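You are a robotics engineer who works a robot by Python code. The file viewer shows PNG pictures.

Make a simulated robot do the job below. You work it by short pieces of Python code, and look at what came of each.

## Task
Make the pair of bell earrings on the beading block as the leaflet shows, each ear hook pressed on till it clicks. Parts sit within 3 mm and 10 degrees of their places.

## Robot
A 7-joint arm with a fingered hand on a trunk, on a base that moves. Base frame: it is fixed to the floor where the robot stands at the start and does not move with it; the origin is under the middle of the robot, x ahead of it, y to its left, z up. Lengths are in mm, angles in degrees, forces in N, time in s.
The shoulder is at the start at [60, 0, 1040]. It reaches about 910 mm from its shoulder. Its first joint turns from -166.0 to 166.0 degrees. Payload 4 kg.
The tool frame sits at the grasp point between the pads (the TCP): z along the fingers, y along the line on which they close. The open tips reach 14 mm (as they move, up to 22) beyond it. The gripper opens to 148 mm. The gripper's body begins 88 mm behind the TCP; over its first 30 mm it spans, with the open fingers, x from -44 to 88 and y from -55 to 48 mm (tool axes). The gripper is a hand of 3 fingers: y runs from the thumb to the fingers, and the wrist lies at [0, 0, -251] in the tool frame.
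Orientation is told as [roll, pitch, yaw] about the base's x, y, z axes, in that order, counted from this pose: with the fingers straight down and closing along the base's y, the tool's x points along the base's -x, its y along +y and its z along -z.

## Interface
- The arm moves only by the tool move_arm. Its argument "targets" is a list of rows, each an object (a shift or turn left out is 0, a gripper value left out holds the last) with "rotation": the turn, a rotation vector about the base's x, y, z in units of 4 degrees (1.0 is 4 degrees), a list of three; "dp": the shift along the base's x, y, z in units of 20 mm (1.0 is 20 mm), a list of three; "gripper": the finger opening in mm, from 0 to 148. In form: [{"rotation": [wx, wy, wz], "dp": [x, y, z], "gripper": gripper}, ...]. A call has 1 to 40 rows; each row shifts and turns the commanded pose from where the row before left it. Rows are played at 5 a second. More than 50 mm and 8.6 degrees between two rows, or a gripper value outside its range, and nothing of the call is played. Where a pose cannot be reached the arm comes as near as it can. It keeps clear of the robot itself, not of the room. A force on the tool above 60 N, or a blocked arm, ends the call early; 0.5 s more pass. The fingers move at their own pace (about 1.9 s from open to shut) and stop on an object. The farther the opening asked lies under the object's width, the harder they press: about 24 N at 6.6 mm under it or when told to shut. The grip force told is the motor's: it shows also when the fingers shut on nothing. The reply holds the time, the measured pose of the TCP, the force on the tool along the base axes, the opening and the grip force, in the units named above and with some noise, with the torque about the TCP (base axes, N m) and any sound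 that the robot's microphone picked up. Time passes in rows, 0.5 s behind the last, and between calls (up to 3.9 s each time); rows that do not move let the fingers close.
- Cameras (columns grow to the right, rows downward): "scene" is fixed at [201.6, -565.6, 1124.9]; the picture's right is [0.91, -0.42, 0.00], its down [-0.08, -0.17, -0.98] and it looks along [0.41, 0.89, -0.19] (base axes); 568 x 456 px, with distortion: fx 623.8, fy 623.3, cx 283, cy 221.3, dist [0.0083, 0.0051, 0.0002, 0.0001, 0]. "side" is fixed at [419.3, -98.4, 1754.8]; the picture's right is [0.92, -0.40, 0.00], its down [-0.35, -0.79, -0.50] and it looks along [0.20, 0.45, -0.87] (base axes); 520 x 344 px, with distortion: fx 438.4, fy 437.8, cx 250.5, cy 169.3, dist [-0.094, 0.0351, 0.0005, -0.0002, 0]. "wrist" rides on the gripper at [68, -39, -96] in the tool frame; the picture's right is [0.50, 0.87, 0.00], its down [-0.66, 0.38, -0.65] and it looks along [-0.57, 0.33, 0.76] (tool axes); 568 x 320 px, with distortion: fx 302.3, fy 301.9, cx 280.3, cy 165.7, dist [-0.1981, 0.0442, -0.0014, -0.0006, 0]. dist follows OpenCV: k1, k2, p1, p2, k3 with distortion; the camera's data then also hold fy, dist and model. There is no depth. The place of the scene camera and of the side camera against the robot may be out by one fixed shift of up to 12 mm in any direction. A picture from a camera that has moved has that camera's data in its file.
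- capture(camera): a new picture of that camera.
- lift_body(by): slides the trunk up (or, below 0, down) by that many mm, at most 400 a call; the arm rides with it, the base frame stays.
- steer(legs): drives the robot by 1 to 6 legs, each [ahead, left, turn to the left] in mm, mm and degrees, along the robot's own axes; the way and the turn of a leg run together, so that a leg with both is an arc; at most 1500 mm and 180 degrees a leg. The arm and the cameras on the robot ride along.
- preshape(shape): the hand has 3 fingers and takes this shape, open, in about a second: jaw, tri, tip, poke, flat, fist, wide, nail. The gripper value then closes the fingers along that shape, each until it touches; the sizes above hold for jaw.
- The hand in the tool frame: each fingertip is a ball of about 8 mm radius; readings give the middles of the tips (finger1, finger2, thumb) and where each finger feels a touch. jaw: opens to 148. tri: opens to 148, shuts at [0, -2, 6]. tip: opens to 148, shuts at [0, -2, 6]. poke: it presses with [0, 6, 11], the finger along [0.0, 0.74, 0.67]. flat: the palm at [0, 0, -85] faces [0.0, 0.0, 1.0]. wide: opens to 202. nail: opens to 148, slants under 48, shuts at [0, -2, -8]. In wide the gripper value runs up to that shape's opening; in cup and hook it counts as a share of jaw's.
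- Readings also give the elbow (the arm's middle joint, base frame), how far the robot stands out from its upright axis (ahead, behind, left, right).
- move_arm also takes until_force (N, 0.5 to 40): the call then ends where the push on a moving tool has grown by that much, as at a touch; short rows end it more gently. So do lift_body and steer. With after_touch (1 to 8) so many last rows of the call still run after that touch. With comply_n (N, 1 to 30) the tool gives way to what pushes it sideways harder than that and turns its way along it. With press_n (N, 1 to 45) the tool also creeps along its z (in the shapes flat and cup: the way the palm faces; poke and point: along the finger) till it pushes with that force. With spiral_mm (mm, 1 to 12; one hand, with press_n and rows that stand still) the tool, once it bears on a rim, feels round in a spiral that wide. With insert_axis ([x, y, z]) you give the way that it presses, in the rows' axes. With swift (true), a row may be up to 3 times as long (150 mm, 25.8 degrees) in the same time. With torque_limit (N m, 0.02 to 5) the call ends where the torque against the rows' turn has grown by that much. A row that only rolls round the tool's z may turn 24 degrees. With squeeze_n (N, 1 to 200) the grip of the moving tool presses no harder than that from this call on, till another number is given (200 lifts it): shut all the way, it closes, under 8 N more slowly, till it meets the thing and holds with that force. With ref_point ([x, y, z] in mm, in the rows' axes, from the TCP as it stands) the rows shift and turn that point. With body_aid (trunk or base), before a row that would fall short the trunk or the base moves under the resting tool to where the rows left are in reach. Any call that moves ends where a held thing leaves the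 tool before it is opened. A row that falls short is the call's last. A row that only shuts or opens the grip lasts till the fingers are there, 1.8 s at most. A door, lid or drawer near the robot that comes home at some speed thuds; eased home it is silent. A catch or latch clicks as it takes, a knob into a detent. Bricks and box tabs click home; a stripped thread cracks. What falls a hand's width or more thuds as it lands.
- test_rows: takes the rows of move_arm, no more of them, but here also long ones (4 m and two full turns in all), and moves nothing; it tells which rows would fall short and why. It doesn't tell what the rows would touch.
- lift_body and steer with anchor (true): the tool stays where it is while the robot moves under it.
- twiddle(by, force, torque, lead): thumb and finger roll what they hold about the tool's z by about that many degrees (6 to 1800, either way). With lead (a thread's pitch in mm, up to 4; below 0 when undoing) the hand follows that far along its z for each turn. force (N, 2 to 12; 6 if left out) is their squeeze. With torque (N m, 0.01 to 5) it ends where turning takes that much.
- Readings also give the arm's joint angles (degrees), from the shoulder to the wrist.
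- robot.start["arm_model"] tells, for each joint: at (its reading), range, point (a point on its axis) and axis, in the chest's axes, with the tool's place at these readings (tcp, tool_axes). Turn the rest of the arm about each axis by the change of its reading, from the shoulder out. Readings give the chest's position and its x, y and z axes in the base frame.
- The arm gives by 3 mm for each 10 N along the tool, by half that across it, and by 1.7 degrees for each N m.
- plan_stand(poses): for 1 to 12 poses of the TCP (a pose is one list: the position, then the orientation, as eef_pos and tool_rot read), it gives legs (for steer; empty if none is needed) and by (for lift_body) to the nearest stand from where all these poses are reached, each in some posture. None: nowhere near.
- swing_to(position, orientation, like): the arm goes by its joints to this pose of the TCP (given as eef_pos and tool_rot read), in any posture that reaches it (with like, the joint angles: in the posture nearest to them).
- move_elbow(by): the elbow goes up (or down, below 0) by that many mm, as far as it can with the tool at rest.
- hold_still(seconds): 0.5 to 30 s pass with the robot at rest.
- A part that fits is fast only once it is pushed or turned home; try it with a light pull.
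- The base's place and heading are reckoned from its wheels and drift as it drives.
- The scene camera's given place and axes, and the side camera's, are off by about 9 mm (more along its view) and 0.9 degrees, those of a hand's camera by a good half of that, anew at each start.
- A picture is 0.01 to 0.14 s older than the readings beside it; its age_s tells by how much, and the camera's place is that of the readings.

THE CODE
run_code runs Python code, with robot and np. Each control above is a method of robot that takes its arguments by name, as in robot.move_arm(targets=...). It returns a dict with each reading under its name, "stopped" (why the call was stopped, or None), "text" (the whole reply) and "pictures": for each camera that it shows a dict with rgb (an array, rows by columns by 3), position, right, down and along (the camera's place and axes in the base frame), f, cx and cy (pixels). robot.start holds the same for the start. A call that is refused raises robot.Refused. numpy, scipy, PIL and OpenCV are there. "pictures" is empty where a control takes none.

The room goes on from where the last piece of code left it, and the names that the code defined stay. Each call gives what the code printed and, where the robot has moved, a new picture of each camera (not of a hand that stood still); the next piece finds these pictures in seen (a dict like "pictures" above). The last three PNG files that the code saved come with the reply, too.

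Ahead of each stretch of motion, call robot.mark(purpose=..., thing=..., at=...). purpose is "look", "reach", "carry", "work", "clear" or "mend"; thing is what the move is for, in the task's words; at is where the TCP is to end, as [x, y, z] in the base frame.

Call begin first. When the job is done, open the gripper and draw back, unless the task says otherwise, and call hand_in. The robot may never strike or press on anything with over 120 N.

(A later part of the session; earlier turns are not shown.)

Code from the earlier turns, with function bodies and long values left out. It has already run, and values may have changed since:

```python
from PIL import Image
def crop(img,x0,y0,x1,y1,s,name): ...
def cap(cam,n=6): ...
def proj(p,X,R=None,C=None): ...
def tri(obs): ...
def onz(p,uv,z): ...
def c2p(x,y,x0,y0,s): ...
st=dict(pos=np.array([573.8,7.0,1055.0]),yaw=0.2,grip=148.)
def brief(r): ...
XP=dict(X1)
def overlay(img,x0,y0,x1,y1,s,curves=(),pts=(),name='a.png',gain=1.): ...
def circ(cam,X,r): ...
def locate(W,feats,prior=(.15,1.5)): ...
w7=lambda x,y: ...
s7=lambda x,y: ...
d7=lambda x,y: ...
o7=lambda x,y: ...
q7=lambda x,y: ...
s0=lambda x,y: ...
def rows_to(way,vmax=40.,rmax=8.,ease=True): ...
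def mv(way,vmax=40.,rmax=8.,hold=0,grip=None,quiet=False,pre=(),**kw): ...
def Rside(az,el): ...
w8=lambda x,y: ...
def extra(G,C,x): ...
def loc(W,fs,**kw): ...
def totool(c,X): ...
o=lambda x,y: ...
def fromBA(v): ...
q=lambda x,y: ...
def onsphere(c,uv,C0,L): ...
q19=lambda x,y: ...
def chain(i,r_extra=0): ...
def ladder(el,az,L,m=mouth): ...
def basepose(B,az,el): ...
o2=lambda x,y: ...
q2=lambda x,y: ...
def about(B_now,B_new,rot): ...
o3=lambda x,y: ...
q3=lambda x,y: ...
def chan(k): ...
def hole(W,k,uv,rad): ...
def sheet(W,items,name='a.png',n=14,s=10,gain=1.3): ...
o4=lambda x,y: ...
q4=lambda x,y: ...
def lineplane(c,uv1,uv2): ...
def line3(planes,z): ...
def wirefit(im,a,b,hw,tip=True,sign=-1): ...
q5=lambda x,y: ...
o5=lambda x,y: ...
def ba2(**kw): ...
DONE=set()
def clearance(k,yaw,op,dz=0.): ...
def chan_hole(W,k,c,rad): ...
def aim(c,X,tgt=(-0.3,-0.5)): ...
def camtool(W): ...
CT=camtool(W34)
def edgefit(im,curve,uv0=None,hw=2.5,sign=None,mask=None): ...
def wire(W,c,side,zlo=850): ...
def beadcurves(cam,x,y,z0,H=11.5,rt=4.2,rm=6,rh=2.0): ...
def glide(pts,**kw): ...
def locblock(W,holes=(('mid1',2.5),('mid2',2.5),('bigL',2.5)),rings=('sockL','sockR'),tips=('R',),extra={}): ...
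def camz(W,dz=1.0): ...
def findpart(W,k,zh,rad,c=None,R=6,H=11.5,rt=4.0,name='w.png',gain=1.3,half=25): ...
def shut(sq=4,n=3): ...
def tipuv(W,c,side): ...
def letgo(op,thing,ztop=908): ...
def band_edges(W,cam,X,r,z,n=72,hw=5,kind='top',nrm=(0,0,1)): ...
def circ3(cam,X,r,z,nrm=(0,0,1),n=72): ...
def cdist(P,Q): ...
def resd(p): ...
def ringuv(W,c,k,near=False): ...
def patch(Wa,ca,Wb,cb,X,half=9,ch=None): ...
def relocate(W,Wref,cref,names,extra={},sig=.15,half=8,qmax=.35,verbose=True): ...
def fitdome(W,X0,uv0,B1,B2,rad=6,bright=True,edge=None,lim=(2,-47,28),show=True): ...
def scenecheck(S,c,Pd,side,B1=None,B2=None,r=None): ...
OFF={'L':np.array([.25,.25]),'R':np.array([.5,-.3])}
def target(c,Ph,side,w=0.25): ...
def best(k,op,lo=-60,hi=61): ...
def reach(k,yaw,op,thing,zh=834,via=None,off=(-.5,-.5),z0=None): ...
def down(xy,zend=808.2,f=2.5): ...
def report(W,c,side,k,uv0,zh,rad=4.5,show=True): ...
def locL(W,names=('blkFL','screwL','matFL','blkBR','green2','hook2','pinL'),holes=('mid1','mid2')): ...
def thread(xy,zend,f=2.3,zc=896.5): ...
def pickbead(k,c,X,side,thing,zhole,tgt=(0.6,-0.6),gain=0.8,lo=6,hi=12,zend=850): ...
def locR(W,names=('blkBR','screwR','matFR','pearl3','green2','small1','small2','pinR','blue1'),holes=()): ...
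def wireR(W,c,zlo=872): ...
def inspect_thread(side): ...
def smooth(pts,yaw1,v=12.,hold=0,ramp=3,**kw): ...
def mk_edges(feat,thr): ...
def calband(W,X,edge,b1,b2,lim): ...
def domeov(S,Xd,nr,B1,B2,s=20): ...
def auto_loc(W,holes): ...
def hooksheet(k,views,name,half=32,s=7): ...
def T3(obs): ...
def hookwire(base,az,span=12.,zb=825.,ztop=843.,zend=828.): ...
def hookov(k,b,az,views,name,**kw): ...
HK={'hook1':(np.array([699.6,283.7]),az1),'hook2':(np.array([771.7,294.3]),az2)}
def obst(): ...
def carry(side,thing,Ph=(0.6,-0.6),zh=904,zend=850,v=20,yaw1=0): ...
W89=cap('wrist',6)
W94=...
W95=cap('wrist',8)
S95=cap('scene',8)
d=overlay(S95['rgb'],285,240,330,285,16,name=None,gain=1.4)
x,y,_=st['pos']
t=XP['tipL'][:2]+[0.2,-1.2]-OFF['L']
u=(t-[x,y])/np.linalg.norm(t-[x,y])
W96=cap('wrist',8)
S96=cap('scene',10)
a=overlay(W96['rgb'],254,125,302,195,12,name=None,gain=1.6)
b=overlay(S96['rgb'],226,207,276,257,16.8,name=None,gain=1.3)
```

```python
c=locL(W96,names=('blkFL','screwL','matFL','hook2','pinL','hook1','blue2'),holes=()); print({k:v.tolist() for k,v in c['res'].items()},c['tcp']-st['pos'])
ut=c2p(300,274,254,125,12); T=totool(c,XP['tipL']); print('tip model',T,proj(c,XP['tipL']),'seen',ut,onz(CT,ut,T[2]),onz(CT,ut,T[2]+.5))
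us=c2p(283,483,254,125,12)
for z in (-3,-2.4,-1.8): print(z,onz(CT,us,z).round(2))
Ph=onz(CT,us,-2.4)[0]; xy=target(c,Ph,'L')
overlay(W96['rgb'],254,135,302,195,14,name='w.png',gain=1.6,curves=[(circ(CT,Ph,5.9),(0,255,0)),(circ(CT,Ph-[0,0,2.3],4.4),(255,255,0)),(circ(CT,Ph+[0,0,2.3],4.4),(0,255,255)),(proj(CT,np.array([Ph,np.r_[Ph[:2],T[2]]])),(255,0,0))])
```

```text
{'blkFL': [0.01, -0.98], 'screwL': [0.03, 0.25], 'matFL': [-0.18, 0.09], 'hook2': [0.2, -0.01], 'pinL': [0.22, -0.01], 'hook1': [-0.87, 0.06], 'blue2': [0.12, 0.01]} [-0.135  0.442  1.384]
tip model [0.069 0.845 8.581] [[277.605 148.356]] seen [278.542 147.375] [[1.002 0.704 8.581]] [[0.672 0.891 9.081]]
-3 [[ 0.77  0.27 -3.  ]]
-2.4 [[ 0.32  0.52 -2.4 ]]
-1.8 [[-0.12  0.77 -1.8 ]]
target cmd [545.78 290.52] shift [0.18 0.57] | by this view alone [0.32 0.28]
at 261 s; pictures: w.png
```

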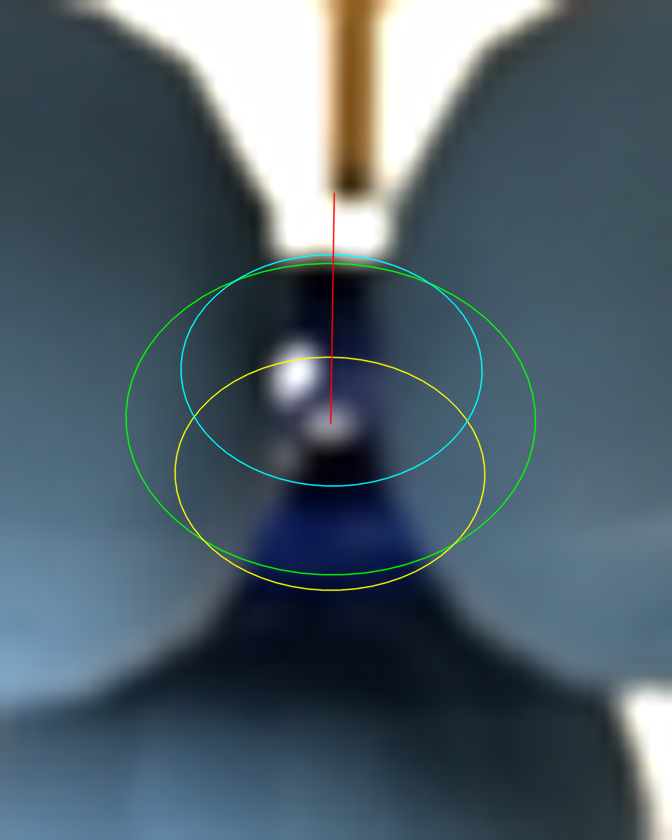

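```python
r=thread(st['pos'][:2]+[-0.05,0.4],878,zc=896)
W97,S97=inspect_thread('L')
```

```text
cmd [545.55 290.35 878.  ]
{'t': 263.7, 'stopped': None, 'eef_pos': [545.6, 291.5, 878.4], 'tool_rot': [0.1, -0.4, 0.0], 'contact_force': [0.3, -0.2, 0.1], 'gripper_width': 6.9, 'finger_force': 5.1}
   fingertips: [[10.1, 4.8, -9.6], [-9.8, 4.4, -8.8], [0.5, -10.8, -7.4]]
   touch: [[5.3, 2.9, -2.7], [-5.4, 3.0, -3.2], [-0.9, -4.8, -3.2]]
   joint angles: [7.0, 13.9, 39.1, 131.4, -14.4, 38.2, -47.3]
   joints allow a turn about the tool's z of: [230.0, -170.0]
   chest position: [196.6, 134.1, 1038.8]
at 264 s; pictures: scene, wrist, side, w.png
```

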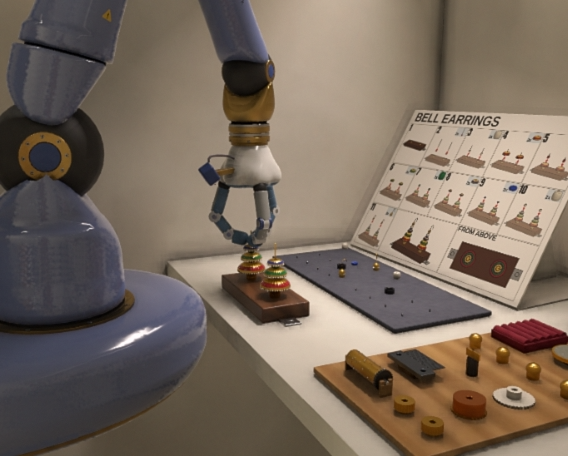

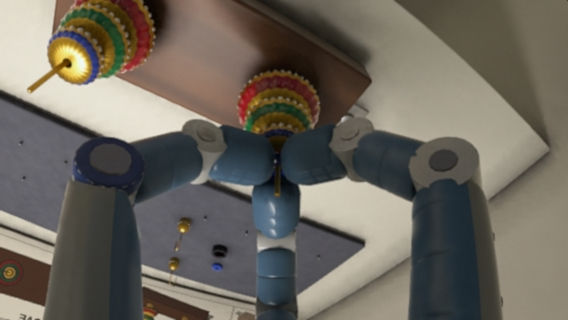

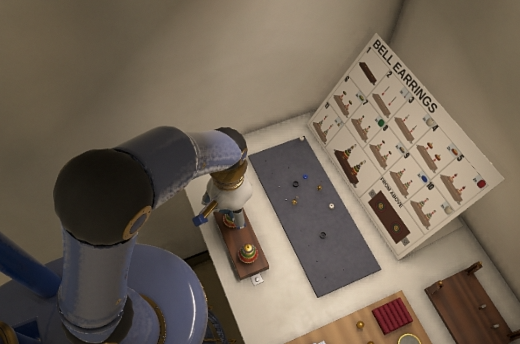

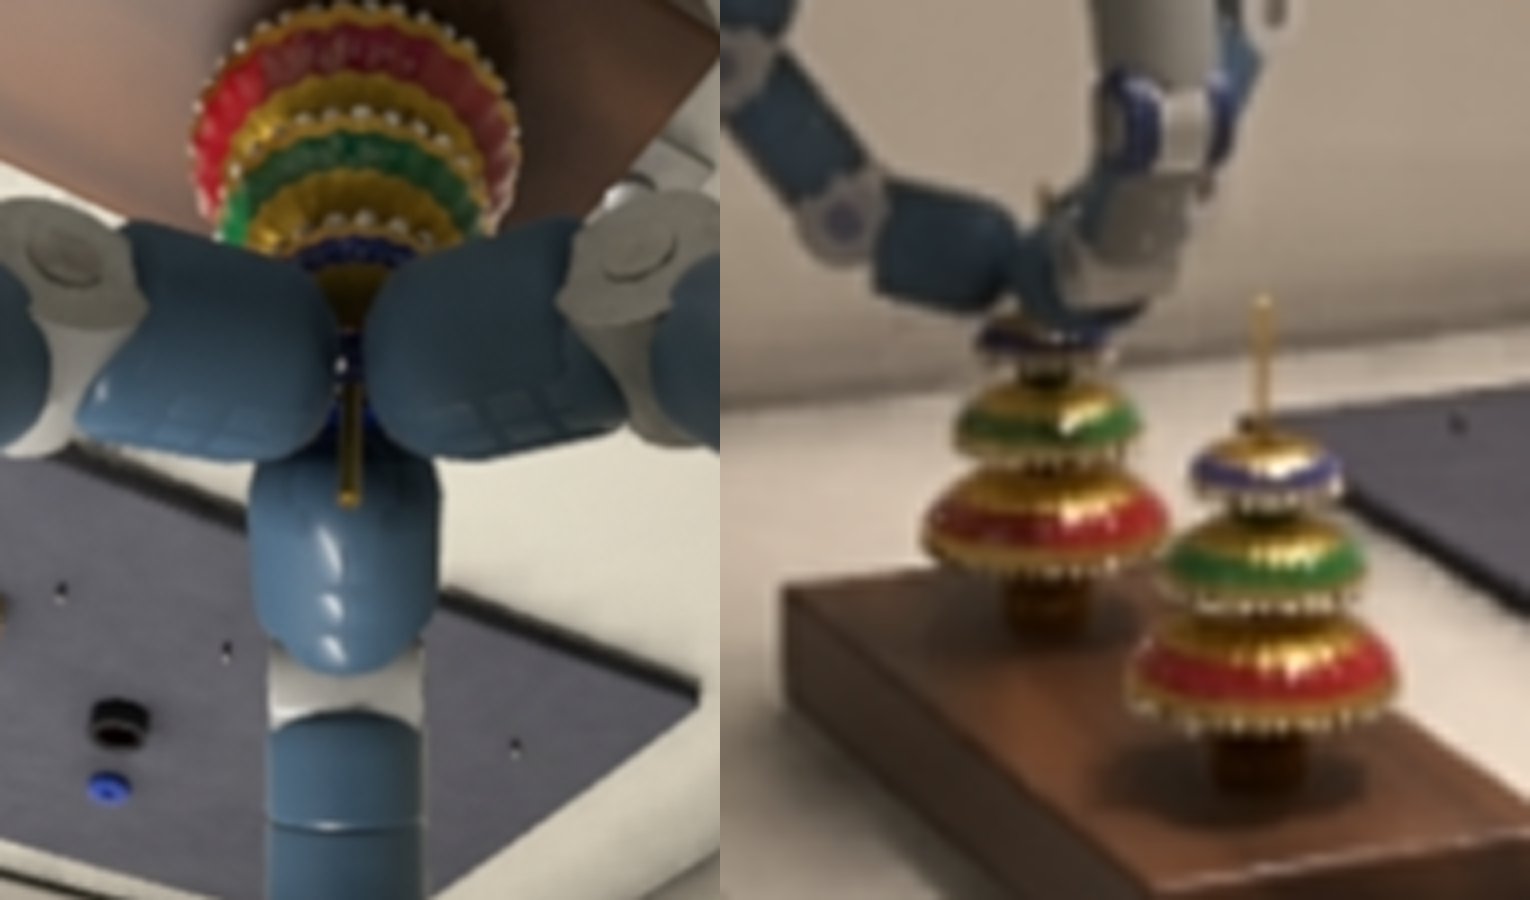

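```python
letgo(20,'blue spacer')
r=reach('blue2',-10,20,'second blue spacer',zh=826,off=(-.2,-.5))
W98=cap('wrist',6); S98=cap('scene',8)
c,X=findpart(W98,'blue2',812.7,3.2,R=5.9,H=4.5,rt=4.4)
crop(S98['rgb'],215,210,315,310,9,'s.png')
```

```text
open 19.4 [0.3, -0.6, 0.4] []
cmd [754.66 336.2  826.  ]
{'t': 267.5, 'stopped': None, 'eef_pos': [755.1, 338.2, 827.1], 'tool_rot': [0.2, -0.3, -10.0], 'contact_force': [0.3, -0.3, 0.0], 'gripper_width': 19.6, 'finger_force': 0.1}
   fingertips: [[15.3, 8.7, -8.2], [-15.0, 9.7, -7.8], [-1.2, -18.1, -7.8]]
   joint angles: [-3.8, 48.0, 28.6, 84.6, -26.2, 53.8, -40.1]
   joints allow a turn about the tool's z of: [260.0, -150.0]
   chest position: [197.7, 133.5, 1039.2]
blue2 found [754.99 336.1  812.7 ] vs [754.86 336.7  812.7 ] tool [ 0.11 -0.94 14.3 ]
at 267 s; pictures: scene, wrist, side, w.png, s.png
```

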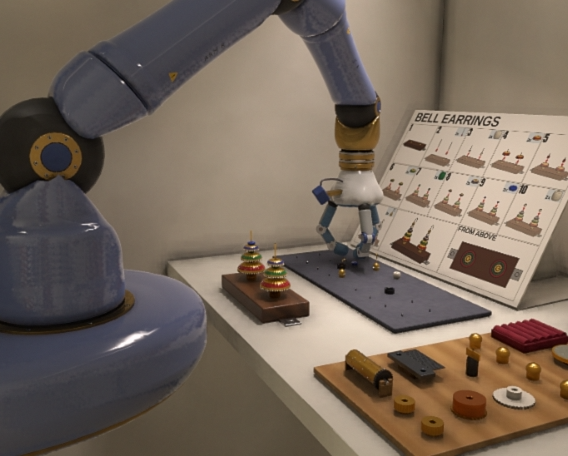

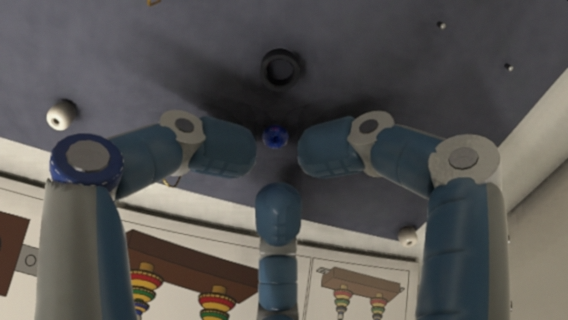

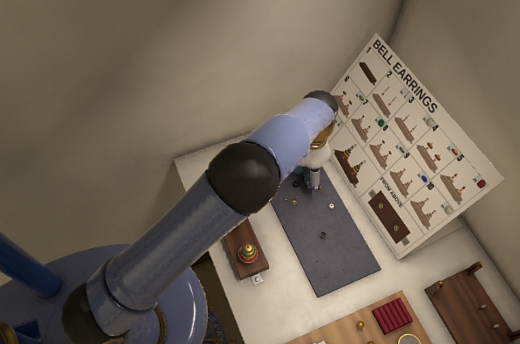

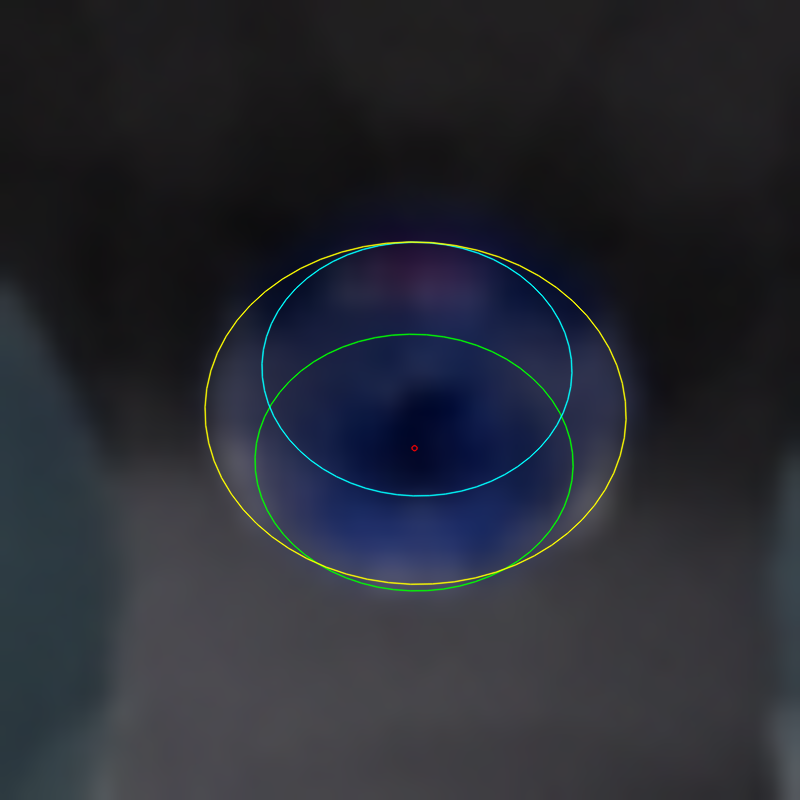

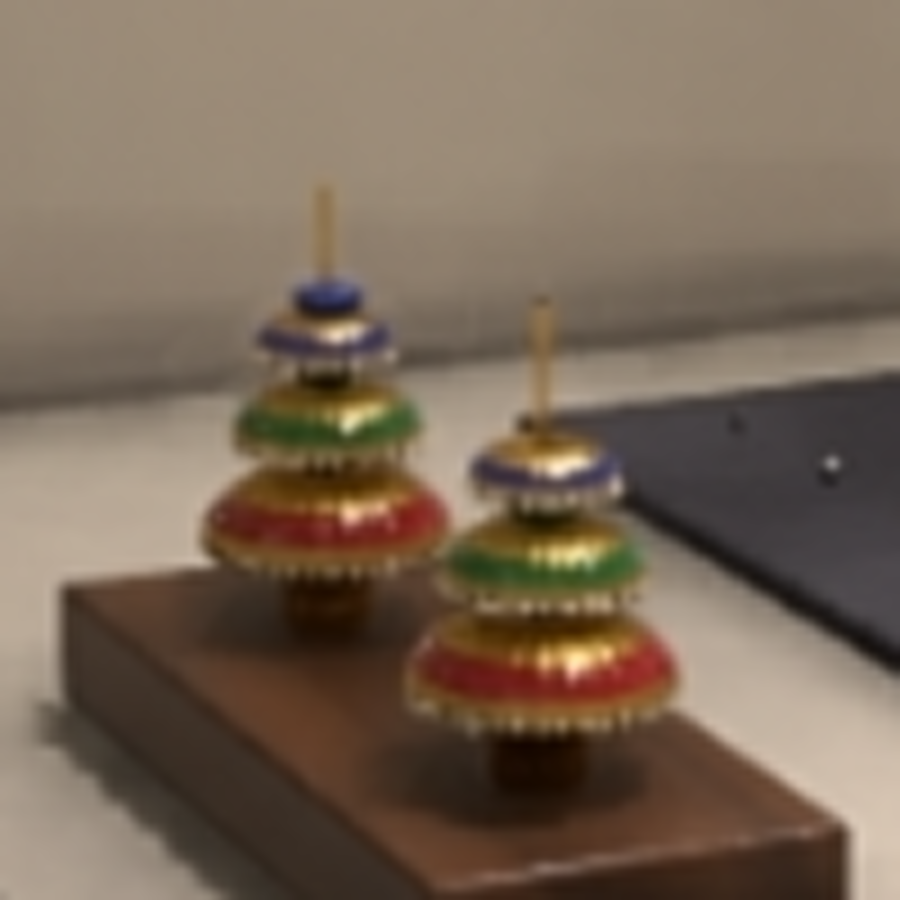

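```python
xy=st['pos'][:2]+0.7*(aim(c,X,(0.2,0.2))-st['pos'][:2]); print(xy)
down(xy,807.4,f=4)
if st['pos'][2]<809.5:
    r=robot.move_arm(targets=[dict(dp=[0,0,0],gripper=0)]*3,squeeze_n=5,press_n=3); st['grip']=0; st['r']=r; brief(r)
    W99=cap('wrist',6); overlay(W99['rgb'],254,135,302,195,10,name='w0.png',gain=1.8)
    st['pos'][2]=806.7
    if 6.5<r['gripper_width']<9.5:
        DONE.add('blue2')
        x,y,_=st['pos']; t=XP['tipR'][:2]+[0.3,-0.6]-OFF['R']; u=(t-[x,y])/np.linalg.norm(t-[x,y])
        robot.mark(purpose='carry',thing='second blue spacer onto the right pin',at=[t[0],t[1],878])
        r=smooth([(x,y,868),(x+30*u[0],y+30*u[1],902),(t[0]-60*u[0],t[1]-60*u[1],917),(t[0]-4*u[0],t[1]-4*u[1],919),(t[0],t[1],912),(t[0],t[1],905)],0,v=12,hold=1,yawspan=(.2,.7))
        W100=cap('wrist',8); S100=cap('scene',10)
        a=overlay(W100['rgb'],254,125,302,195,12,name=None,gain=1.6); b=overlay(S100['rgb'],250,220,300,270,16.8,name=None,gain=1.3); Image.fromarray(np.hstack([a,b[:840]])).save('w.png')
```

```text
[754.653 335.407]
cmd [754.65 335.41 807.4 ]
{'t': 268.9, 'stopped': None, 'eef_pos': [754.9, 337.4, 806.4], 'tool_rot': [0.2, -0.3, -10.0], 'contact_force': [0.7, 0.0, 0.1], 'gripper_width': 19.6, 'finger_force': 0.1}
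   fingertips: [[15.3, 8.7, -8.2], [-15.0, 9.7, -7.8], [-1.2, -18.1, -7.8]]
   touch: [[15.6, 9.5, -0.3], -, -]
   joint angles: [-4.2, 49.7, 27.7, 85.0, -26.9, 51.6, -39.7]
   joints allow a turn about the tool's z of: [270.0, -150.0]
   chest position: [197.6, 133.4, 1039.3]
{'t': 270.7, 'stopped': None, 'eef_pos': [754.6, 337.2, 806.8], 'tool_rot': [0.2, -0.3, -10.0], 'contact_force': [0.5, -0.9, 4.5], 'gripper_width': 6.4, 'finger_force': 4.4}
   mean force: [-0.02, -0.11, 3.56]
   fingertips: [[8.8, 5.2, -8.0], [-9.0, 5.7, -8.2], [0.4, -10.6, -7.7]]
   touch: [[3.6, 2.8, -2.9], [-4.7, 1.6, -3.0], [1.1, -6.2, -2.8]]
   joint angles: [-4.2, 49.7, 27.7, 85.0, -26.9, 51.6, -39.7]
   joints allow a turn about the tool's z of: [270.0, -150.0]
   chest position: [197.4, 133.4, 1039.3]
at 271 s; pictures: scene, wrist, side, w0.png
```

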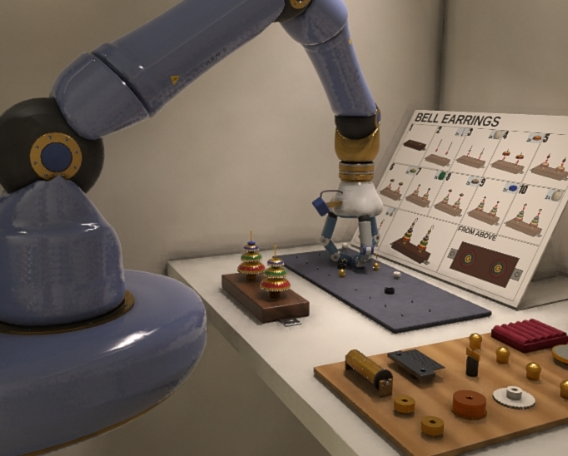

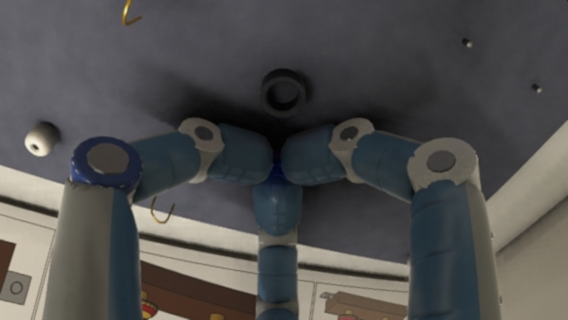

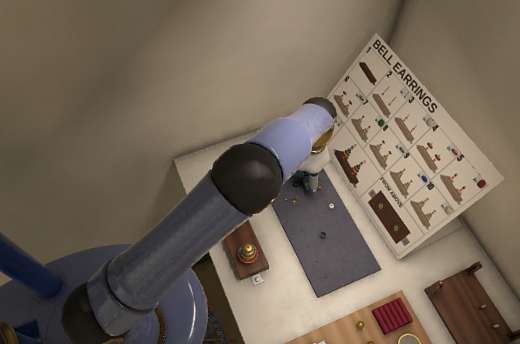

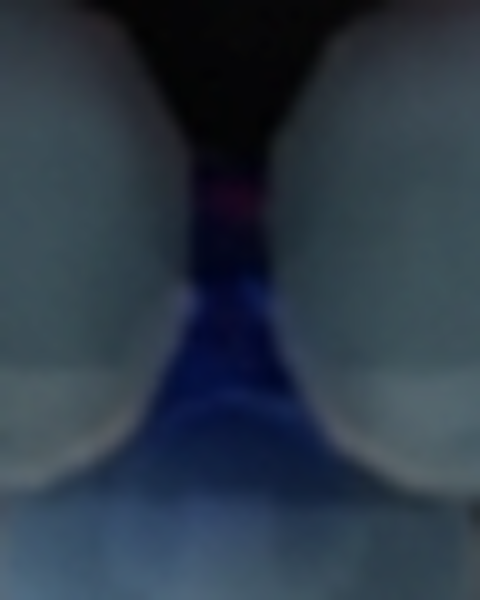

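```python
st['pos'][2]=806.4; DONE.add('blue2')
x,y,_=st['pos']; t=XP['tipR'][:2]+[0.5,-0.3]-OFF['R']; u=(t-[x,y])/np.linalg.norm(t-[x,y])
robot.mark(purpose='carry',thing='second blue spacer onto the right pin',at=[t[0],t[1],878])
r=smooth([(x,y,868),(x+30*u[0],y+30*u[1],902),(t[0]-60*u[0],t[1]-60*u[1],917),(t[0]-4*u[0],t[1]-4*u[1],919),(t[0],t[1],912),(t[0],t[1],905)],0,v=11.5,hold=1,yawspan=(.2,.7))
W100=cap('wrist',8); S100=cap('scene',10)
a=overlay(W100['rgb'],254,125,302,195,12,name=None,gain=1.6); b=overlay(S100['rgb'],250,220,300,270,16.8,name=None,gain=1.3); Image.fromarray(np.hstack([a,b[:840]])).save('w.png')
```

```text
cmd [545.75 201.1  905.  ] 32 rows
{'t': 277.2, 'stopped': None, 'eef_pos': [546.4, 202.8, 906.7], 'tool_rot': [-0.2, -0.4, 0.2], 'contact_force': [0.2, -0.7, -0.4], 'gripper_width': 5.8, 'finger_force': 5.5}
   fingertips: [[10.1, 4.0, -7.8], [-9.0, 5.7, -8.2], [0.4, -10.6, -7.7]]
   touch: [[4.2, 1.8, -2.0], [-4.1, 2.5, -2.2], [0.7, -6.7, -1.6]]
   joint angles: [23.9, 3.4, 38.5, 135.6, -3.6, 41.5, -72.9]
   joints allow a turn about the tool's z of: [240.0, -100.0]
   chest position: [197.6, 133.4, 1039.2]
at 277 s; pictures: scene, wrist, side, w.png
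```

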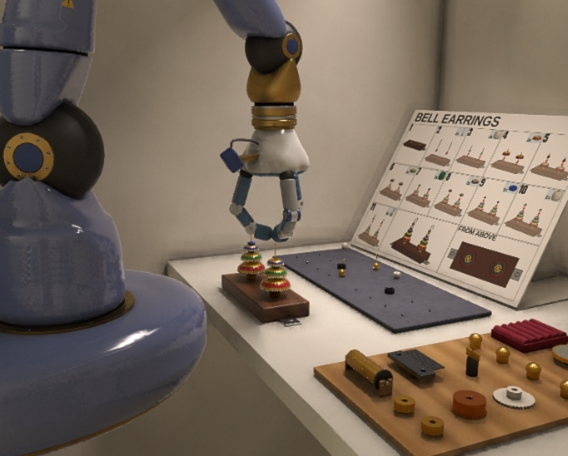

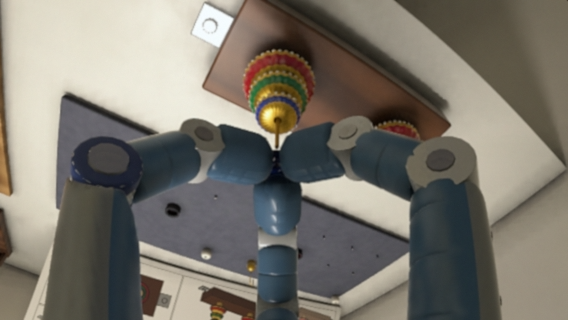

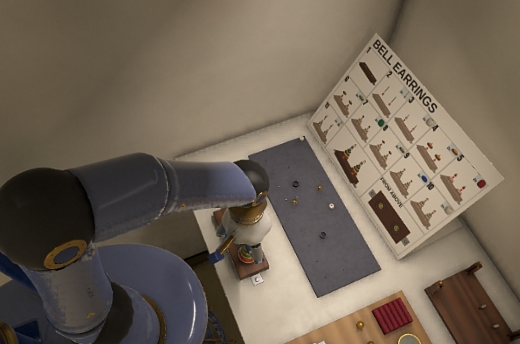

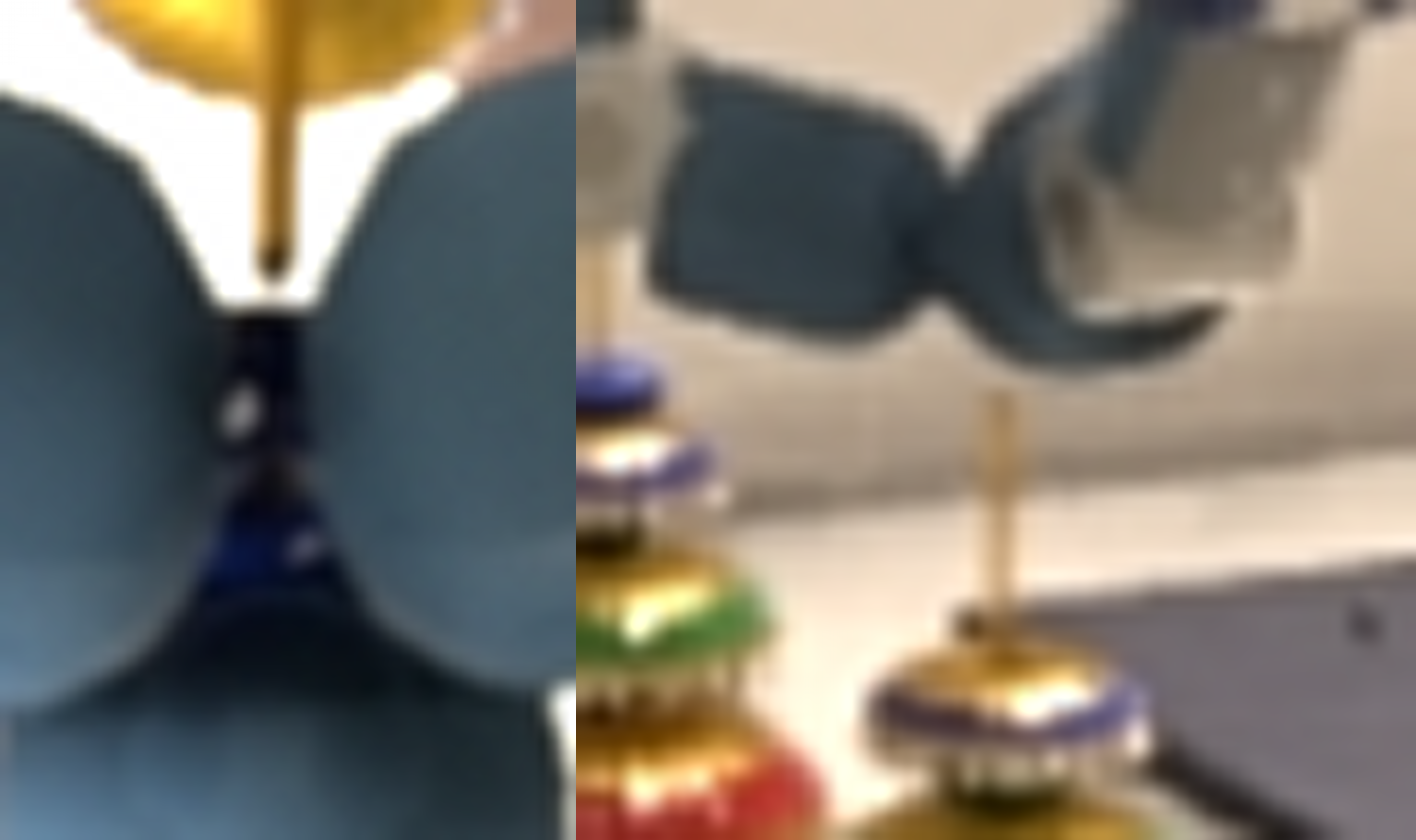

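```python
XP['hook2b']=np.r_[HK['hook2'][0],816.]
c=locR(W100,names=('blkBR','screwR','matFR','pearl3','pinR','hook2b')); print({k:v.tolist() for k,v in c['res'].items()},c['tcp']-st['pos'])
ut=c2p(272,262,254,125,12); T=totool(c,XP['tipR']); print('tip model',T,proj(c,XP['tipR']),'seen',ut,onz(CT,ut,T[2]),onz(CT,ut,T[2]+.5))
us=np.array([275.9,161.7])
for z in (-2,-1.5,-1.0): print(z,onz(CT,us,z).round(2))
Ph=onz(CT,us,-1.5)[0]; xy=target(c,Ph,'R')
```

```text
{'blkBR': [-0.02, 0.05], 'screwR': [-0.06, 0.07], 'matFR': [-0.02, -0.11], 'pearl3': [0.02, 0.02], 'pinR': [0.08, 0.0], 'hook2b': [-0.02, 0.01]} [0.277 0.117 2.46 ]
tip model [0.649 0.21  9.655] [[277.012 146.021]] seen [276.208 146.375] [[ 0.255 -0.041  9.655]] [[-0.075  0.14  10.155]]
-2 [[ 1.19 -0.55 -2.  ]]
-1.5 [[ 0.83 -0.35 -1.5 ]]
-1.0 [[ 0.46 -0.15 -1.  ]]
target cmd [546.07 201.72] shift [0.32 0.62] | by this view alone [0.26 0.54]
at 277 s; pictures: none, as the robot has not moved
```

```python
st['pos'][2]+=0.8
r=thread(st['pos'][:2]+[0.45,0.45],878,zc=896)
W101,S101=inspect_thread('R')
best('pearl3',22); best('pearl4',22)
```

```text
cmd [546.2  201.55 878.  ]
{'t': 279.7, 'stopped': None, 'eef_pos': [547.5, 204.1, 878.6], 'tool_rot': [-0.2, -0.4, 0.2], 'contact_force': [0.5, 0.3, 0.7], 'gripper_width': 5.6, 'finger_force': 4.9}
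   fingertips: [[9.9, 4.9, -8.6], [-9.0, 5.7, -8.2], [0.4, -10.6, -7.7]]
   touch: [[4.6, 1.7, -1.4], [-4.1, 1.7, -2.2], [-1.1, -6.3, -1.6]]
   joint angles: [21.9, 8.5, 37.5, 137.2, -9.2, 36.1, -67.3]
   joints allow a turn about the tool's z of: [250.0, -160.0]
   chest position: [197.7, 133.4, 1039.2]
pearl3 22 [(-60, -3.0, 'w0hook2'), (-50, -0.9, 'w0hook2'), (-40, 6.0, 'hook2'), (-30, 11.9, 'hook2'), (-20, 18.6, 'hook2'), (-10, 17.2, 'w2hook1'), (0, 16.4, 'w2hook1'), (10, 20.4, 'w2hook1'), (20, 22.5, 'hook2'), (30, 15.7, 'hook2'), (40, 9.3, 'hook2'), (50, 3.3, 'w0hook2'), (60, -3.0, 'w0hook2')]
pearl4 22 [(-60, 24.8, 'post9'), (-50, 28.4, 'post9'), (-40, 33.9, 'post9'), (-30, 40.1, 'post9'), (-20, 46.7, 'post9'), (-10, 53.4, 'post9'), (0, 48.6, 'post9'), (10, 42.0, 'post9'), (20, 35.7, 'post9'), (30, 29.8, 'post9'), (40, 25.6, 'post9'), (50, 23.8, 'post9'), (60, 24.8, 'post9')]
at 280 s; pictures: scene, wrist, side, w.png
```

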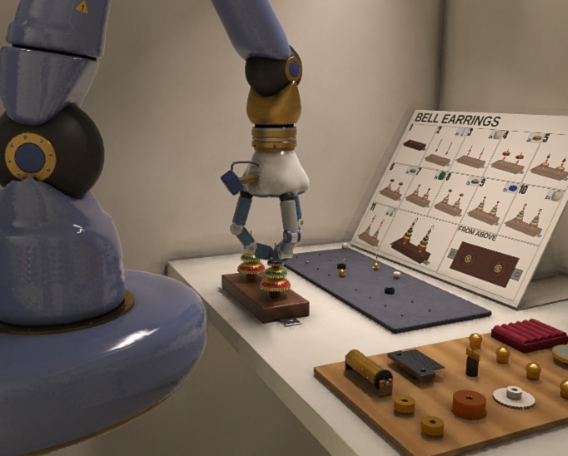

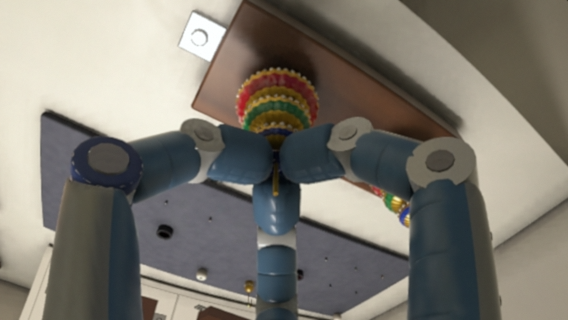

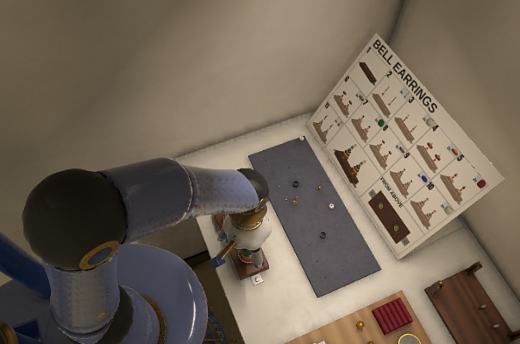

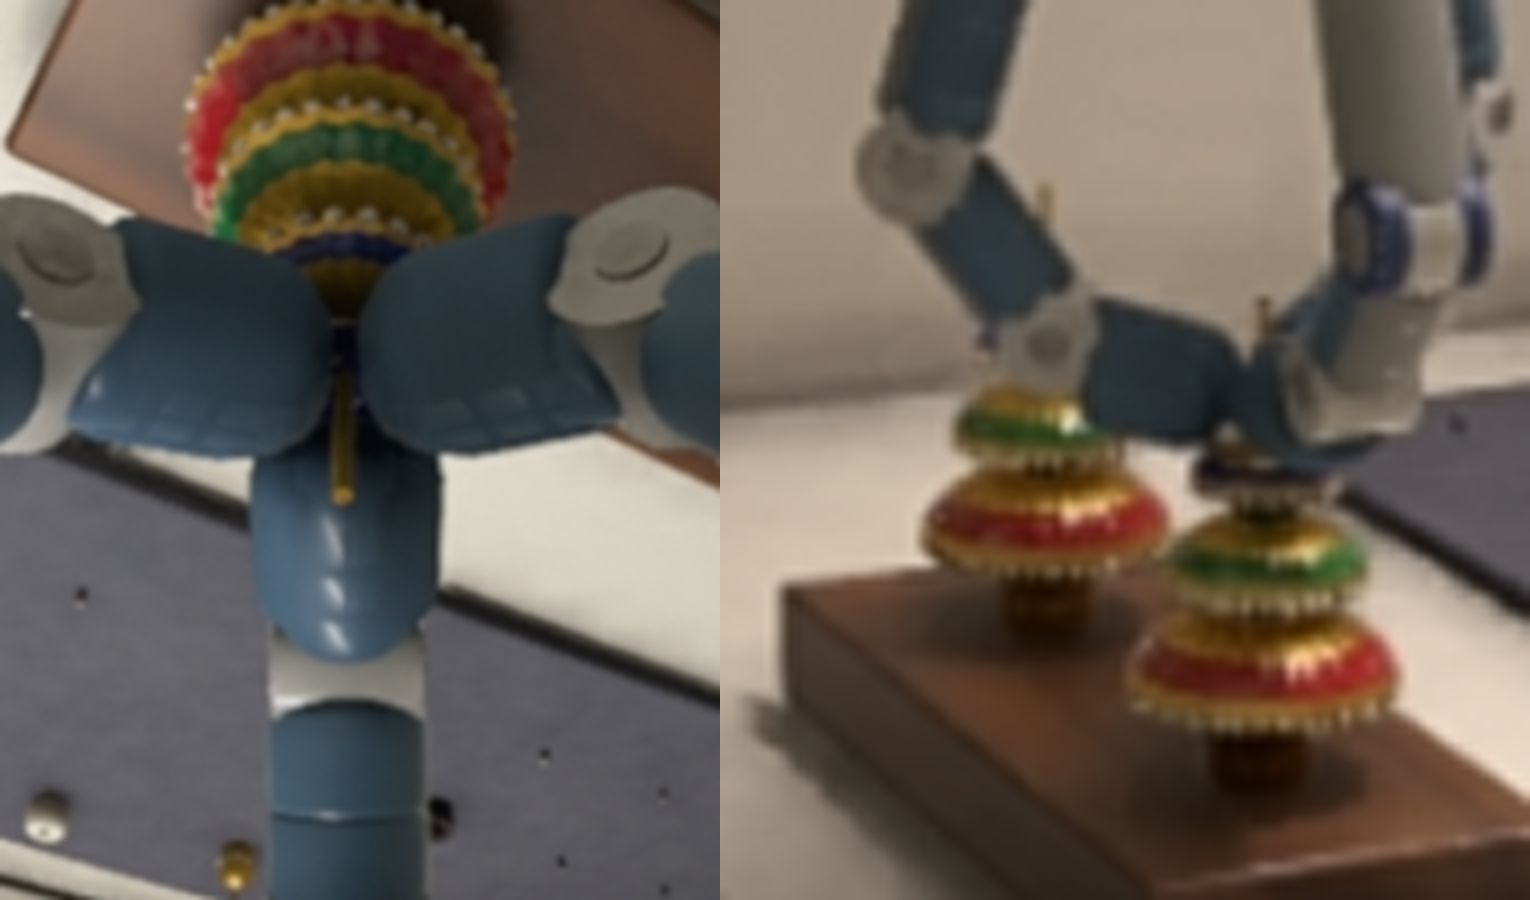

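```python
letgo(22,'second blue spacer')
r=reach('pearl3',0,22,'third pearl',zh=832,off=(-.3,-.5))
W102=cap('wrist',6); S102=cap('scene',8)
c,X=findpart(W102,'pearl3',819.0,3.5)
crop(S102['rgb'],215,210,315,310,9,'s.png')
```

```text
open 21.3 [0.4, -0.1, -0.3] []
cmd [774.19 238.16 832.  ]
{'t': 283.9, 'stopped': None, 'eef_pos': [774.5, 238.8, 831.7], 'tool_rot': [-0.1, -0.3, 0.2], 'contact_force': [-0.6, 0.0, -0.2], 'gripper_width': 22.3, 'finger_force': 0.1}
   fingertips: [[16.8, 9.3, -8.5], [-17.3, 8.8, -8.5], [-0.1, -19.2, -7.8]]
   joint angles: [7.9, 46.2, 29.3, 87.3, -26.5, 53.3, -60.2]
   joints allow a turn about the tool's z of: [290.0, -130.0]
   chest position: [197.6, 133.4, 1039.0]
pearl3 found [775.14 239.64 819.  ] vs [774.49 238.66 819.  ] tool [-0.35  0.72 14.  ]
at 284 s; pictures: scene, wrist, side, w.png, s.png
```

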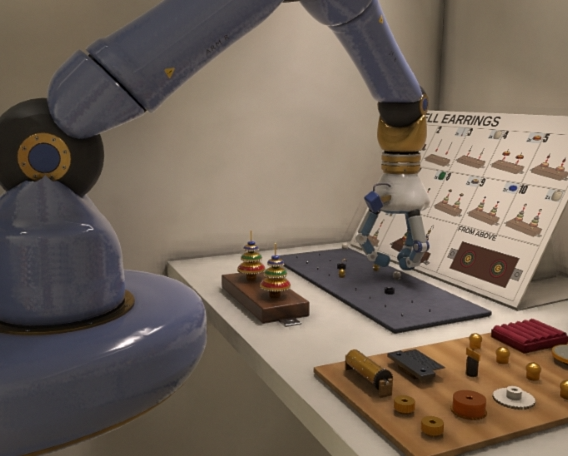

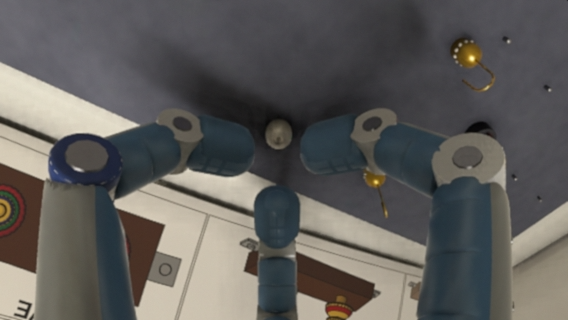

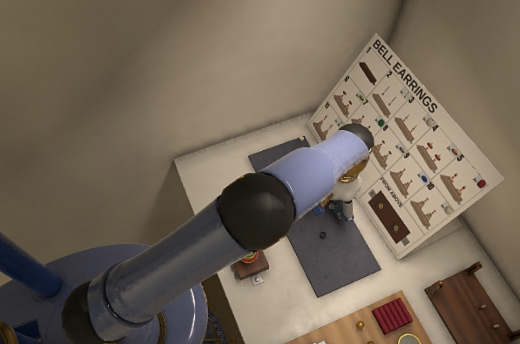

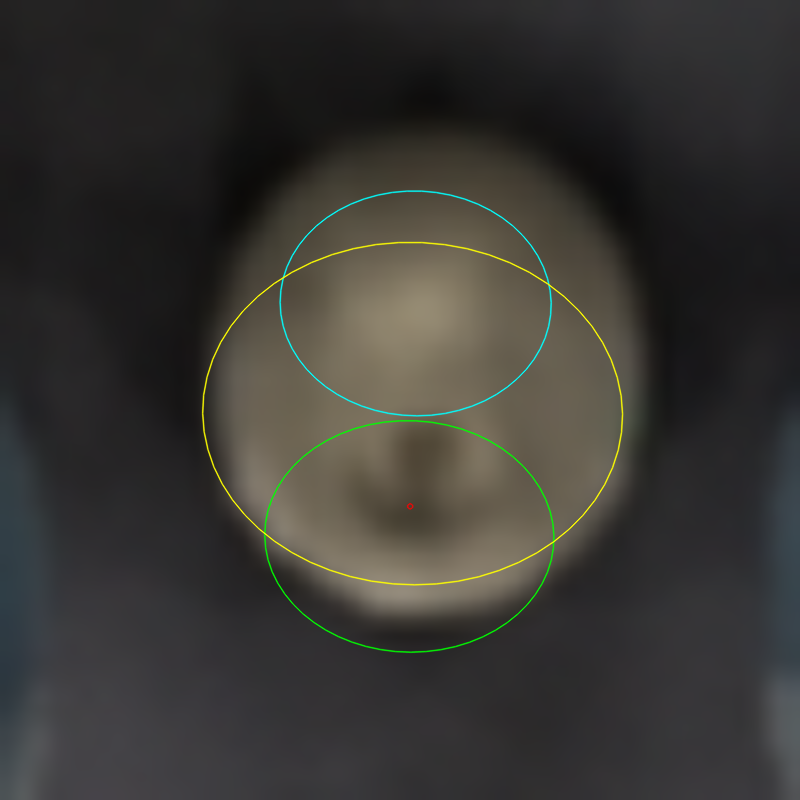

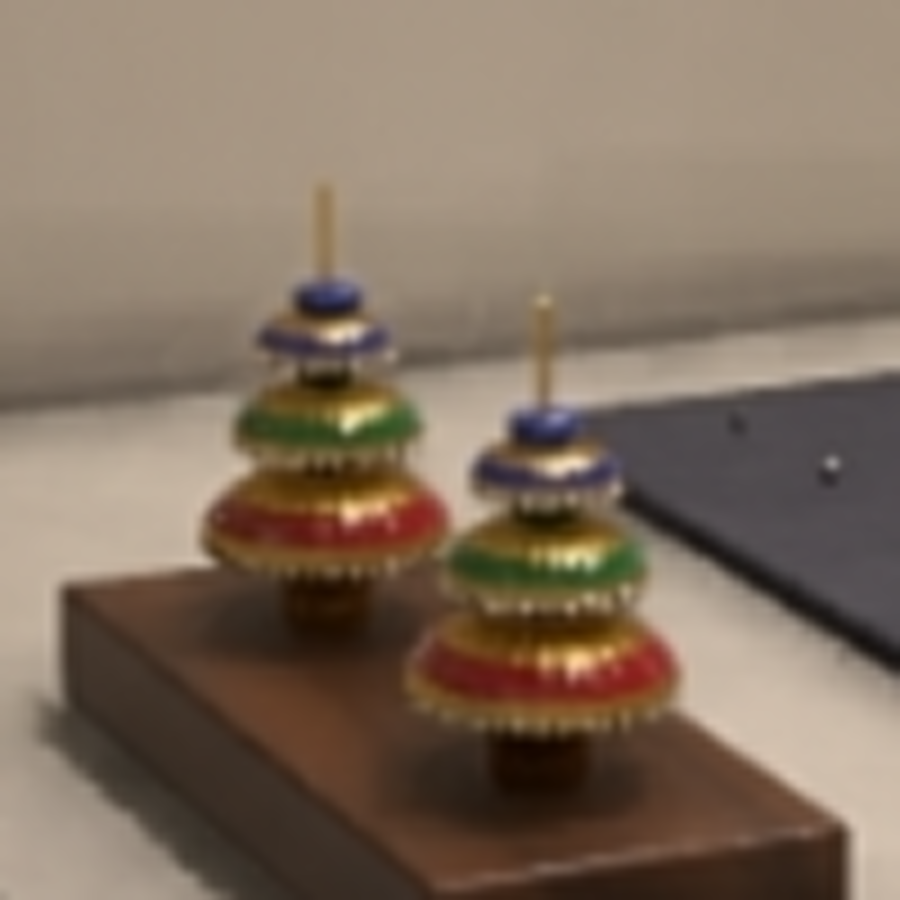

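```python
X=c['tcp']+c['Rt']@np.array([1.25,0.27,14.])
XP['tipR']=np.array([545.55,201.45,897.8])
W103,uvh,W104=pickbead('pearl3',c,X,'R','third pearl onto the right pin',-10.0,tgt=(0.5,0.0),zend=882)
if W104 is not None:
    c=locR(W104,names=('blkBR','screwR','matFR','pinR','hook2b')); Ph,dT=report(W104,c,'R','pearl',uvh,-10.0); xy=target(c,Ph,'R')
```

```text
[773.672 238.342]
cmd [773.67 238.34 808.2 ]
{'t': 285.4, 'stopped': None, 'eef_pos': [775.0, 240.2, 809.2], 'tool_rot': [-0.2, -0.4, 0.1], 'contact_force': [-0.2, 0.5, -0.3], 'gripper_width': 22.3, 'finger_force': 0.0}
   fingertips: [[16.8, 9.3, -8.5], [-17.3, 8.8, -8.5], [-0.1, -19.2, -7.8]]
   joint angles: [7.1, 48.3, 28.2, 87.7, -27.5, 50.6, -59.3]
   joints allow a turn about the tool's z of: [290.0, -130.0]
   chest position: [197.7, 133.4, 1039.0]
{'t': 286.8, 'stopped': None, 'eef_pos': [774.3, 238.9, 808.3], 'tool_rot': [-0.2, -0.4, 0.1], 'contact_force': [-0.6, -0.4, 0.0], 'gripper_width': 9.3, 'finger_force': 3.3}
   mean force: [-0.38, -0.15, 0.41]
   fingertips: [[8.8, 5.1, -8.5], [-11.4, 5.6, -8.1], [0.4, -13.4, -9.1]]
   touch: [[4.3, 3.4, -6.9], [-5.5, 1.7, -7.3], [0.3, -5.5, -8.1]]
   joint angles: [7.2, 48.3, 28.2, 87.9, -27.6, 50.5, -59.4]
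   joints allow a turn about the tool's z of: [290.0, -130.0]
   chest position: [197.7, 133.4, 1039.0]
hole [274.638 179.103] [ -0.81   0.15 -10.  ]
cmd [544.54 201.3  904.  ] 20 rows
{'t': 291.0, 'stopped': None, 'eef_pos': [543.6, 201.8, 903.7], 'tool_rot': [-0.2, -0.4, 0.2], 'contact_force': [0.7, 0.9, 0.2], 'gripper_width': 9.7, 'finger_force': 2.7}
   fingertips: [[9.5, 4.9, -8.6], [-11.1, 3.9, -8.7], [0.4, -13.4, -9.1]]
   touch: [[3.4, 1.4, -6.3], [-5.7, 2.7, -8.5], [0.9, -6.5, -7.7]]
   joint angles: [24.5, 3.4, 39.1, 136.0, -3.7, 41.2, -72.8]
   joints allow a turn about the tool's z of: [240.0, -100.0]
   chest position: [197.5, 133.4, 1039.0]
tcp-cmd [ 0.01 -0.41  0.95] res {'blkBR': [-0.03, -0.07], 'screwR': [-0.11, 0.07], 'matFR': [0.09, -0.21], 'pinR': [0.1, 0.19], 'hook2b': [-0.09, 0.03]}
tip model [-0.94  0.57  7.16] tip seen [-0.9  -0.21  7.16] [274.46 151.57] | hole [274.32 178.36] [ -0.53  -0.15 -10.  ]
target cmd [544.95 201.68] shift [0.41 0.38] | by this view alone [0.55 0.68]
at 291 s; pictures: scene, wrist, side, w0.png, w.png
```

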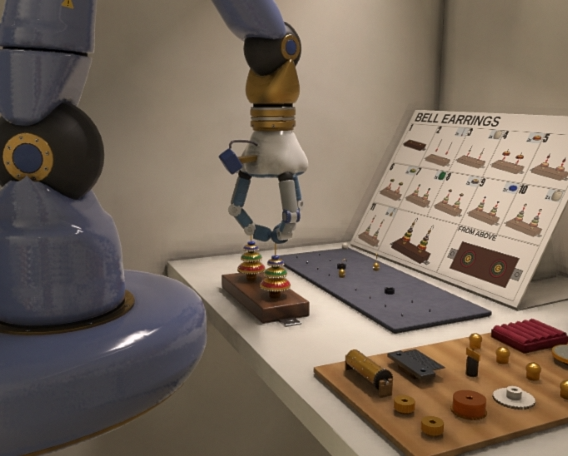

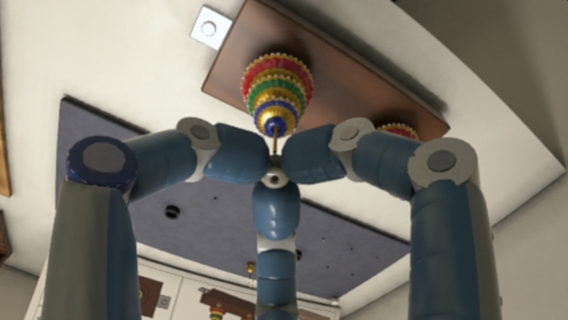

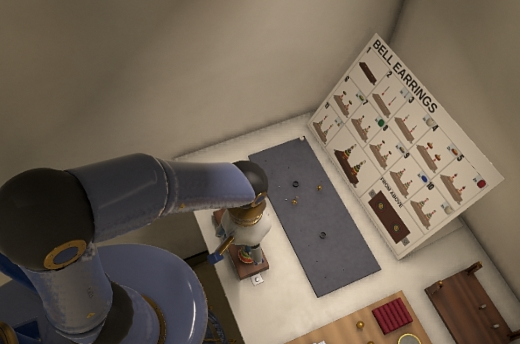

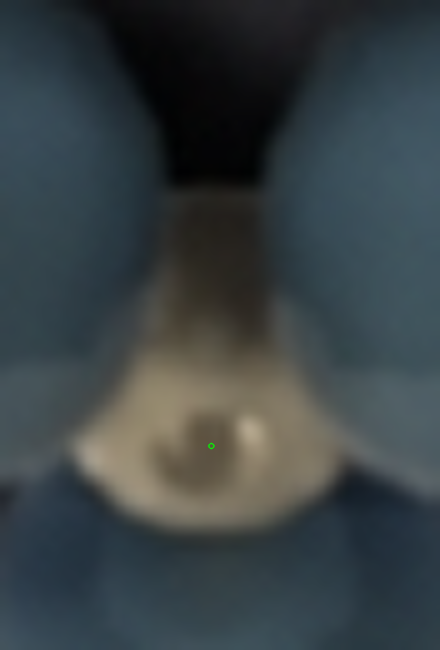

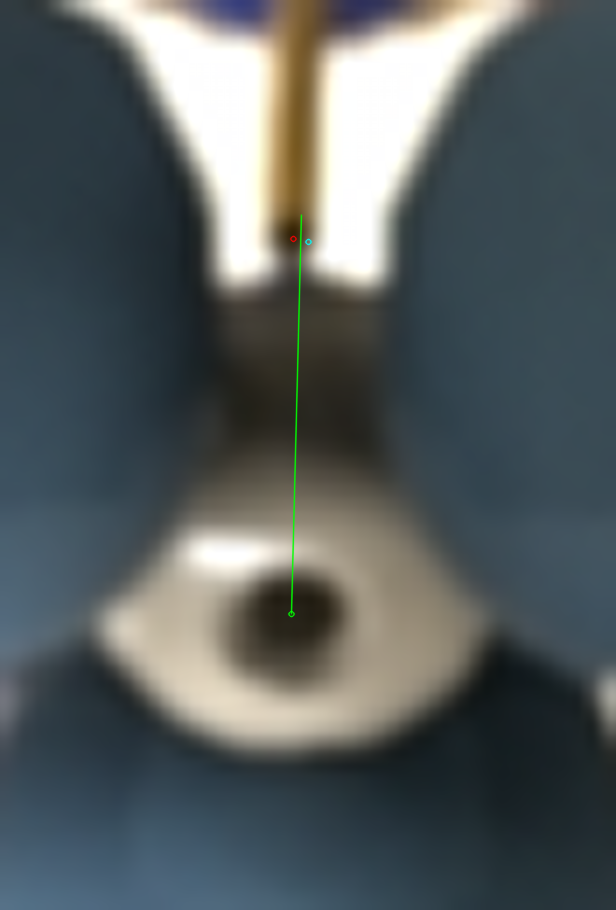

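```python
r=thread(st['pos'][:2]+[0.35,0.0],882)
W105,S105=inspect_thread('R')
# room at the far corner for the last pearl
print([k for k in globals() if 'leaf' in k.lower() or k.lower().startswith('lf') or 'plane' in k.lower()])
c89=camz(W89); 
def tri2(a,b): return tri([a,b])
```

```text
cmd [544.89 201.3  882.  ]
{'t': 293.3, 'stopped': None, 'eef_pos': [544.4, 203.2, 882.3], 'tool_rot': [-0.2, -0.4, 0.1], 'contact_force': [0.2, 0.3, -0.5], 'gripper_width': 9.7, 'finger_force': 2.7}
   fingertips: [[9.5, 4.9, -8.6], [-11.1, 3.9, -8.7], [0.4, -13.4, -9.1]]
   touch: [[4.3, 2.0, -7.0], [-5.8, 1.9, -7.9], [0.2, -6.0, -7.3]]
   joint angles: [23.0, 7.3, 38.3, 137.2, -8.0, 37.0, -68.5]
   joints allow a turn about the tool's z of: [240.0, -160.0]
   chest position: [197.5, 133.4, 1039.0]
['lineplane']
at 293 s; pictures: scene, wrist, side, w.png
```

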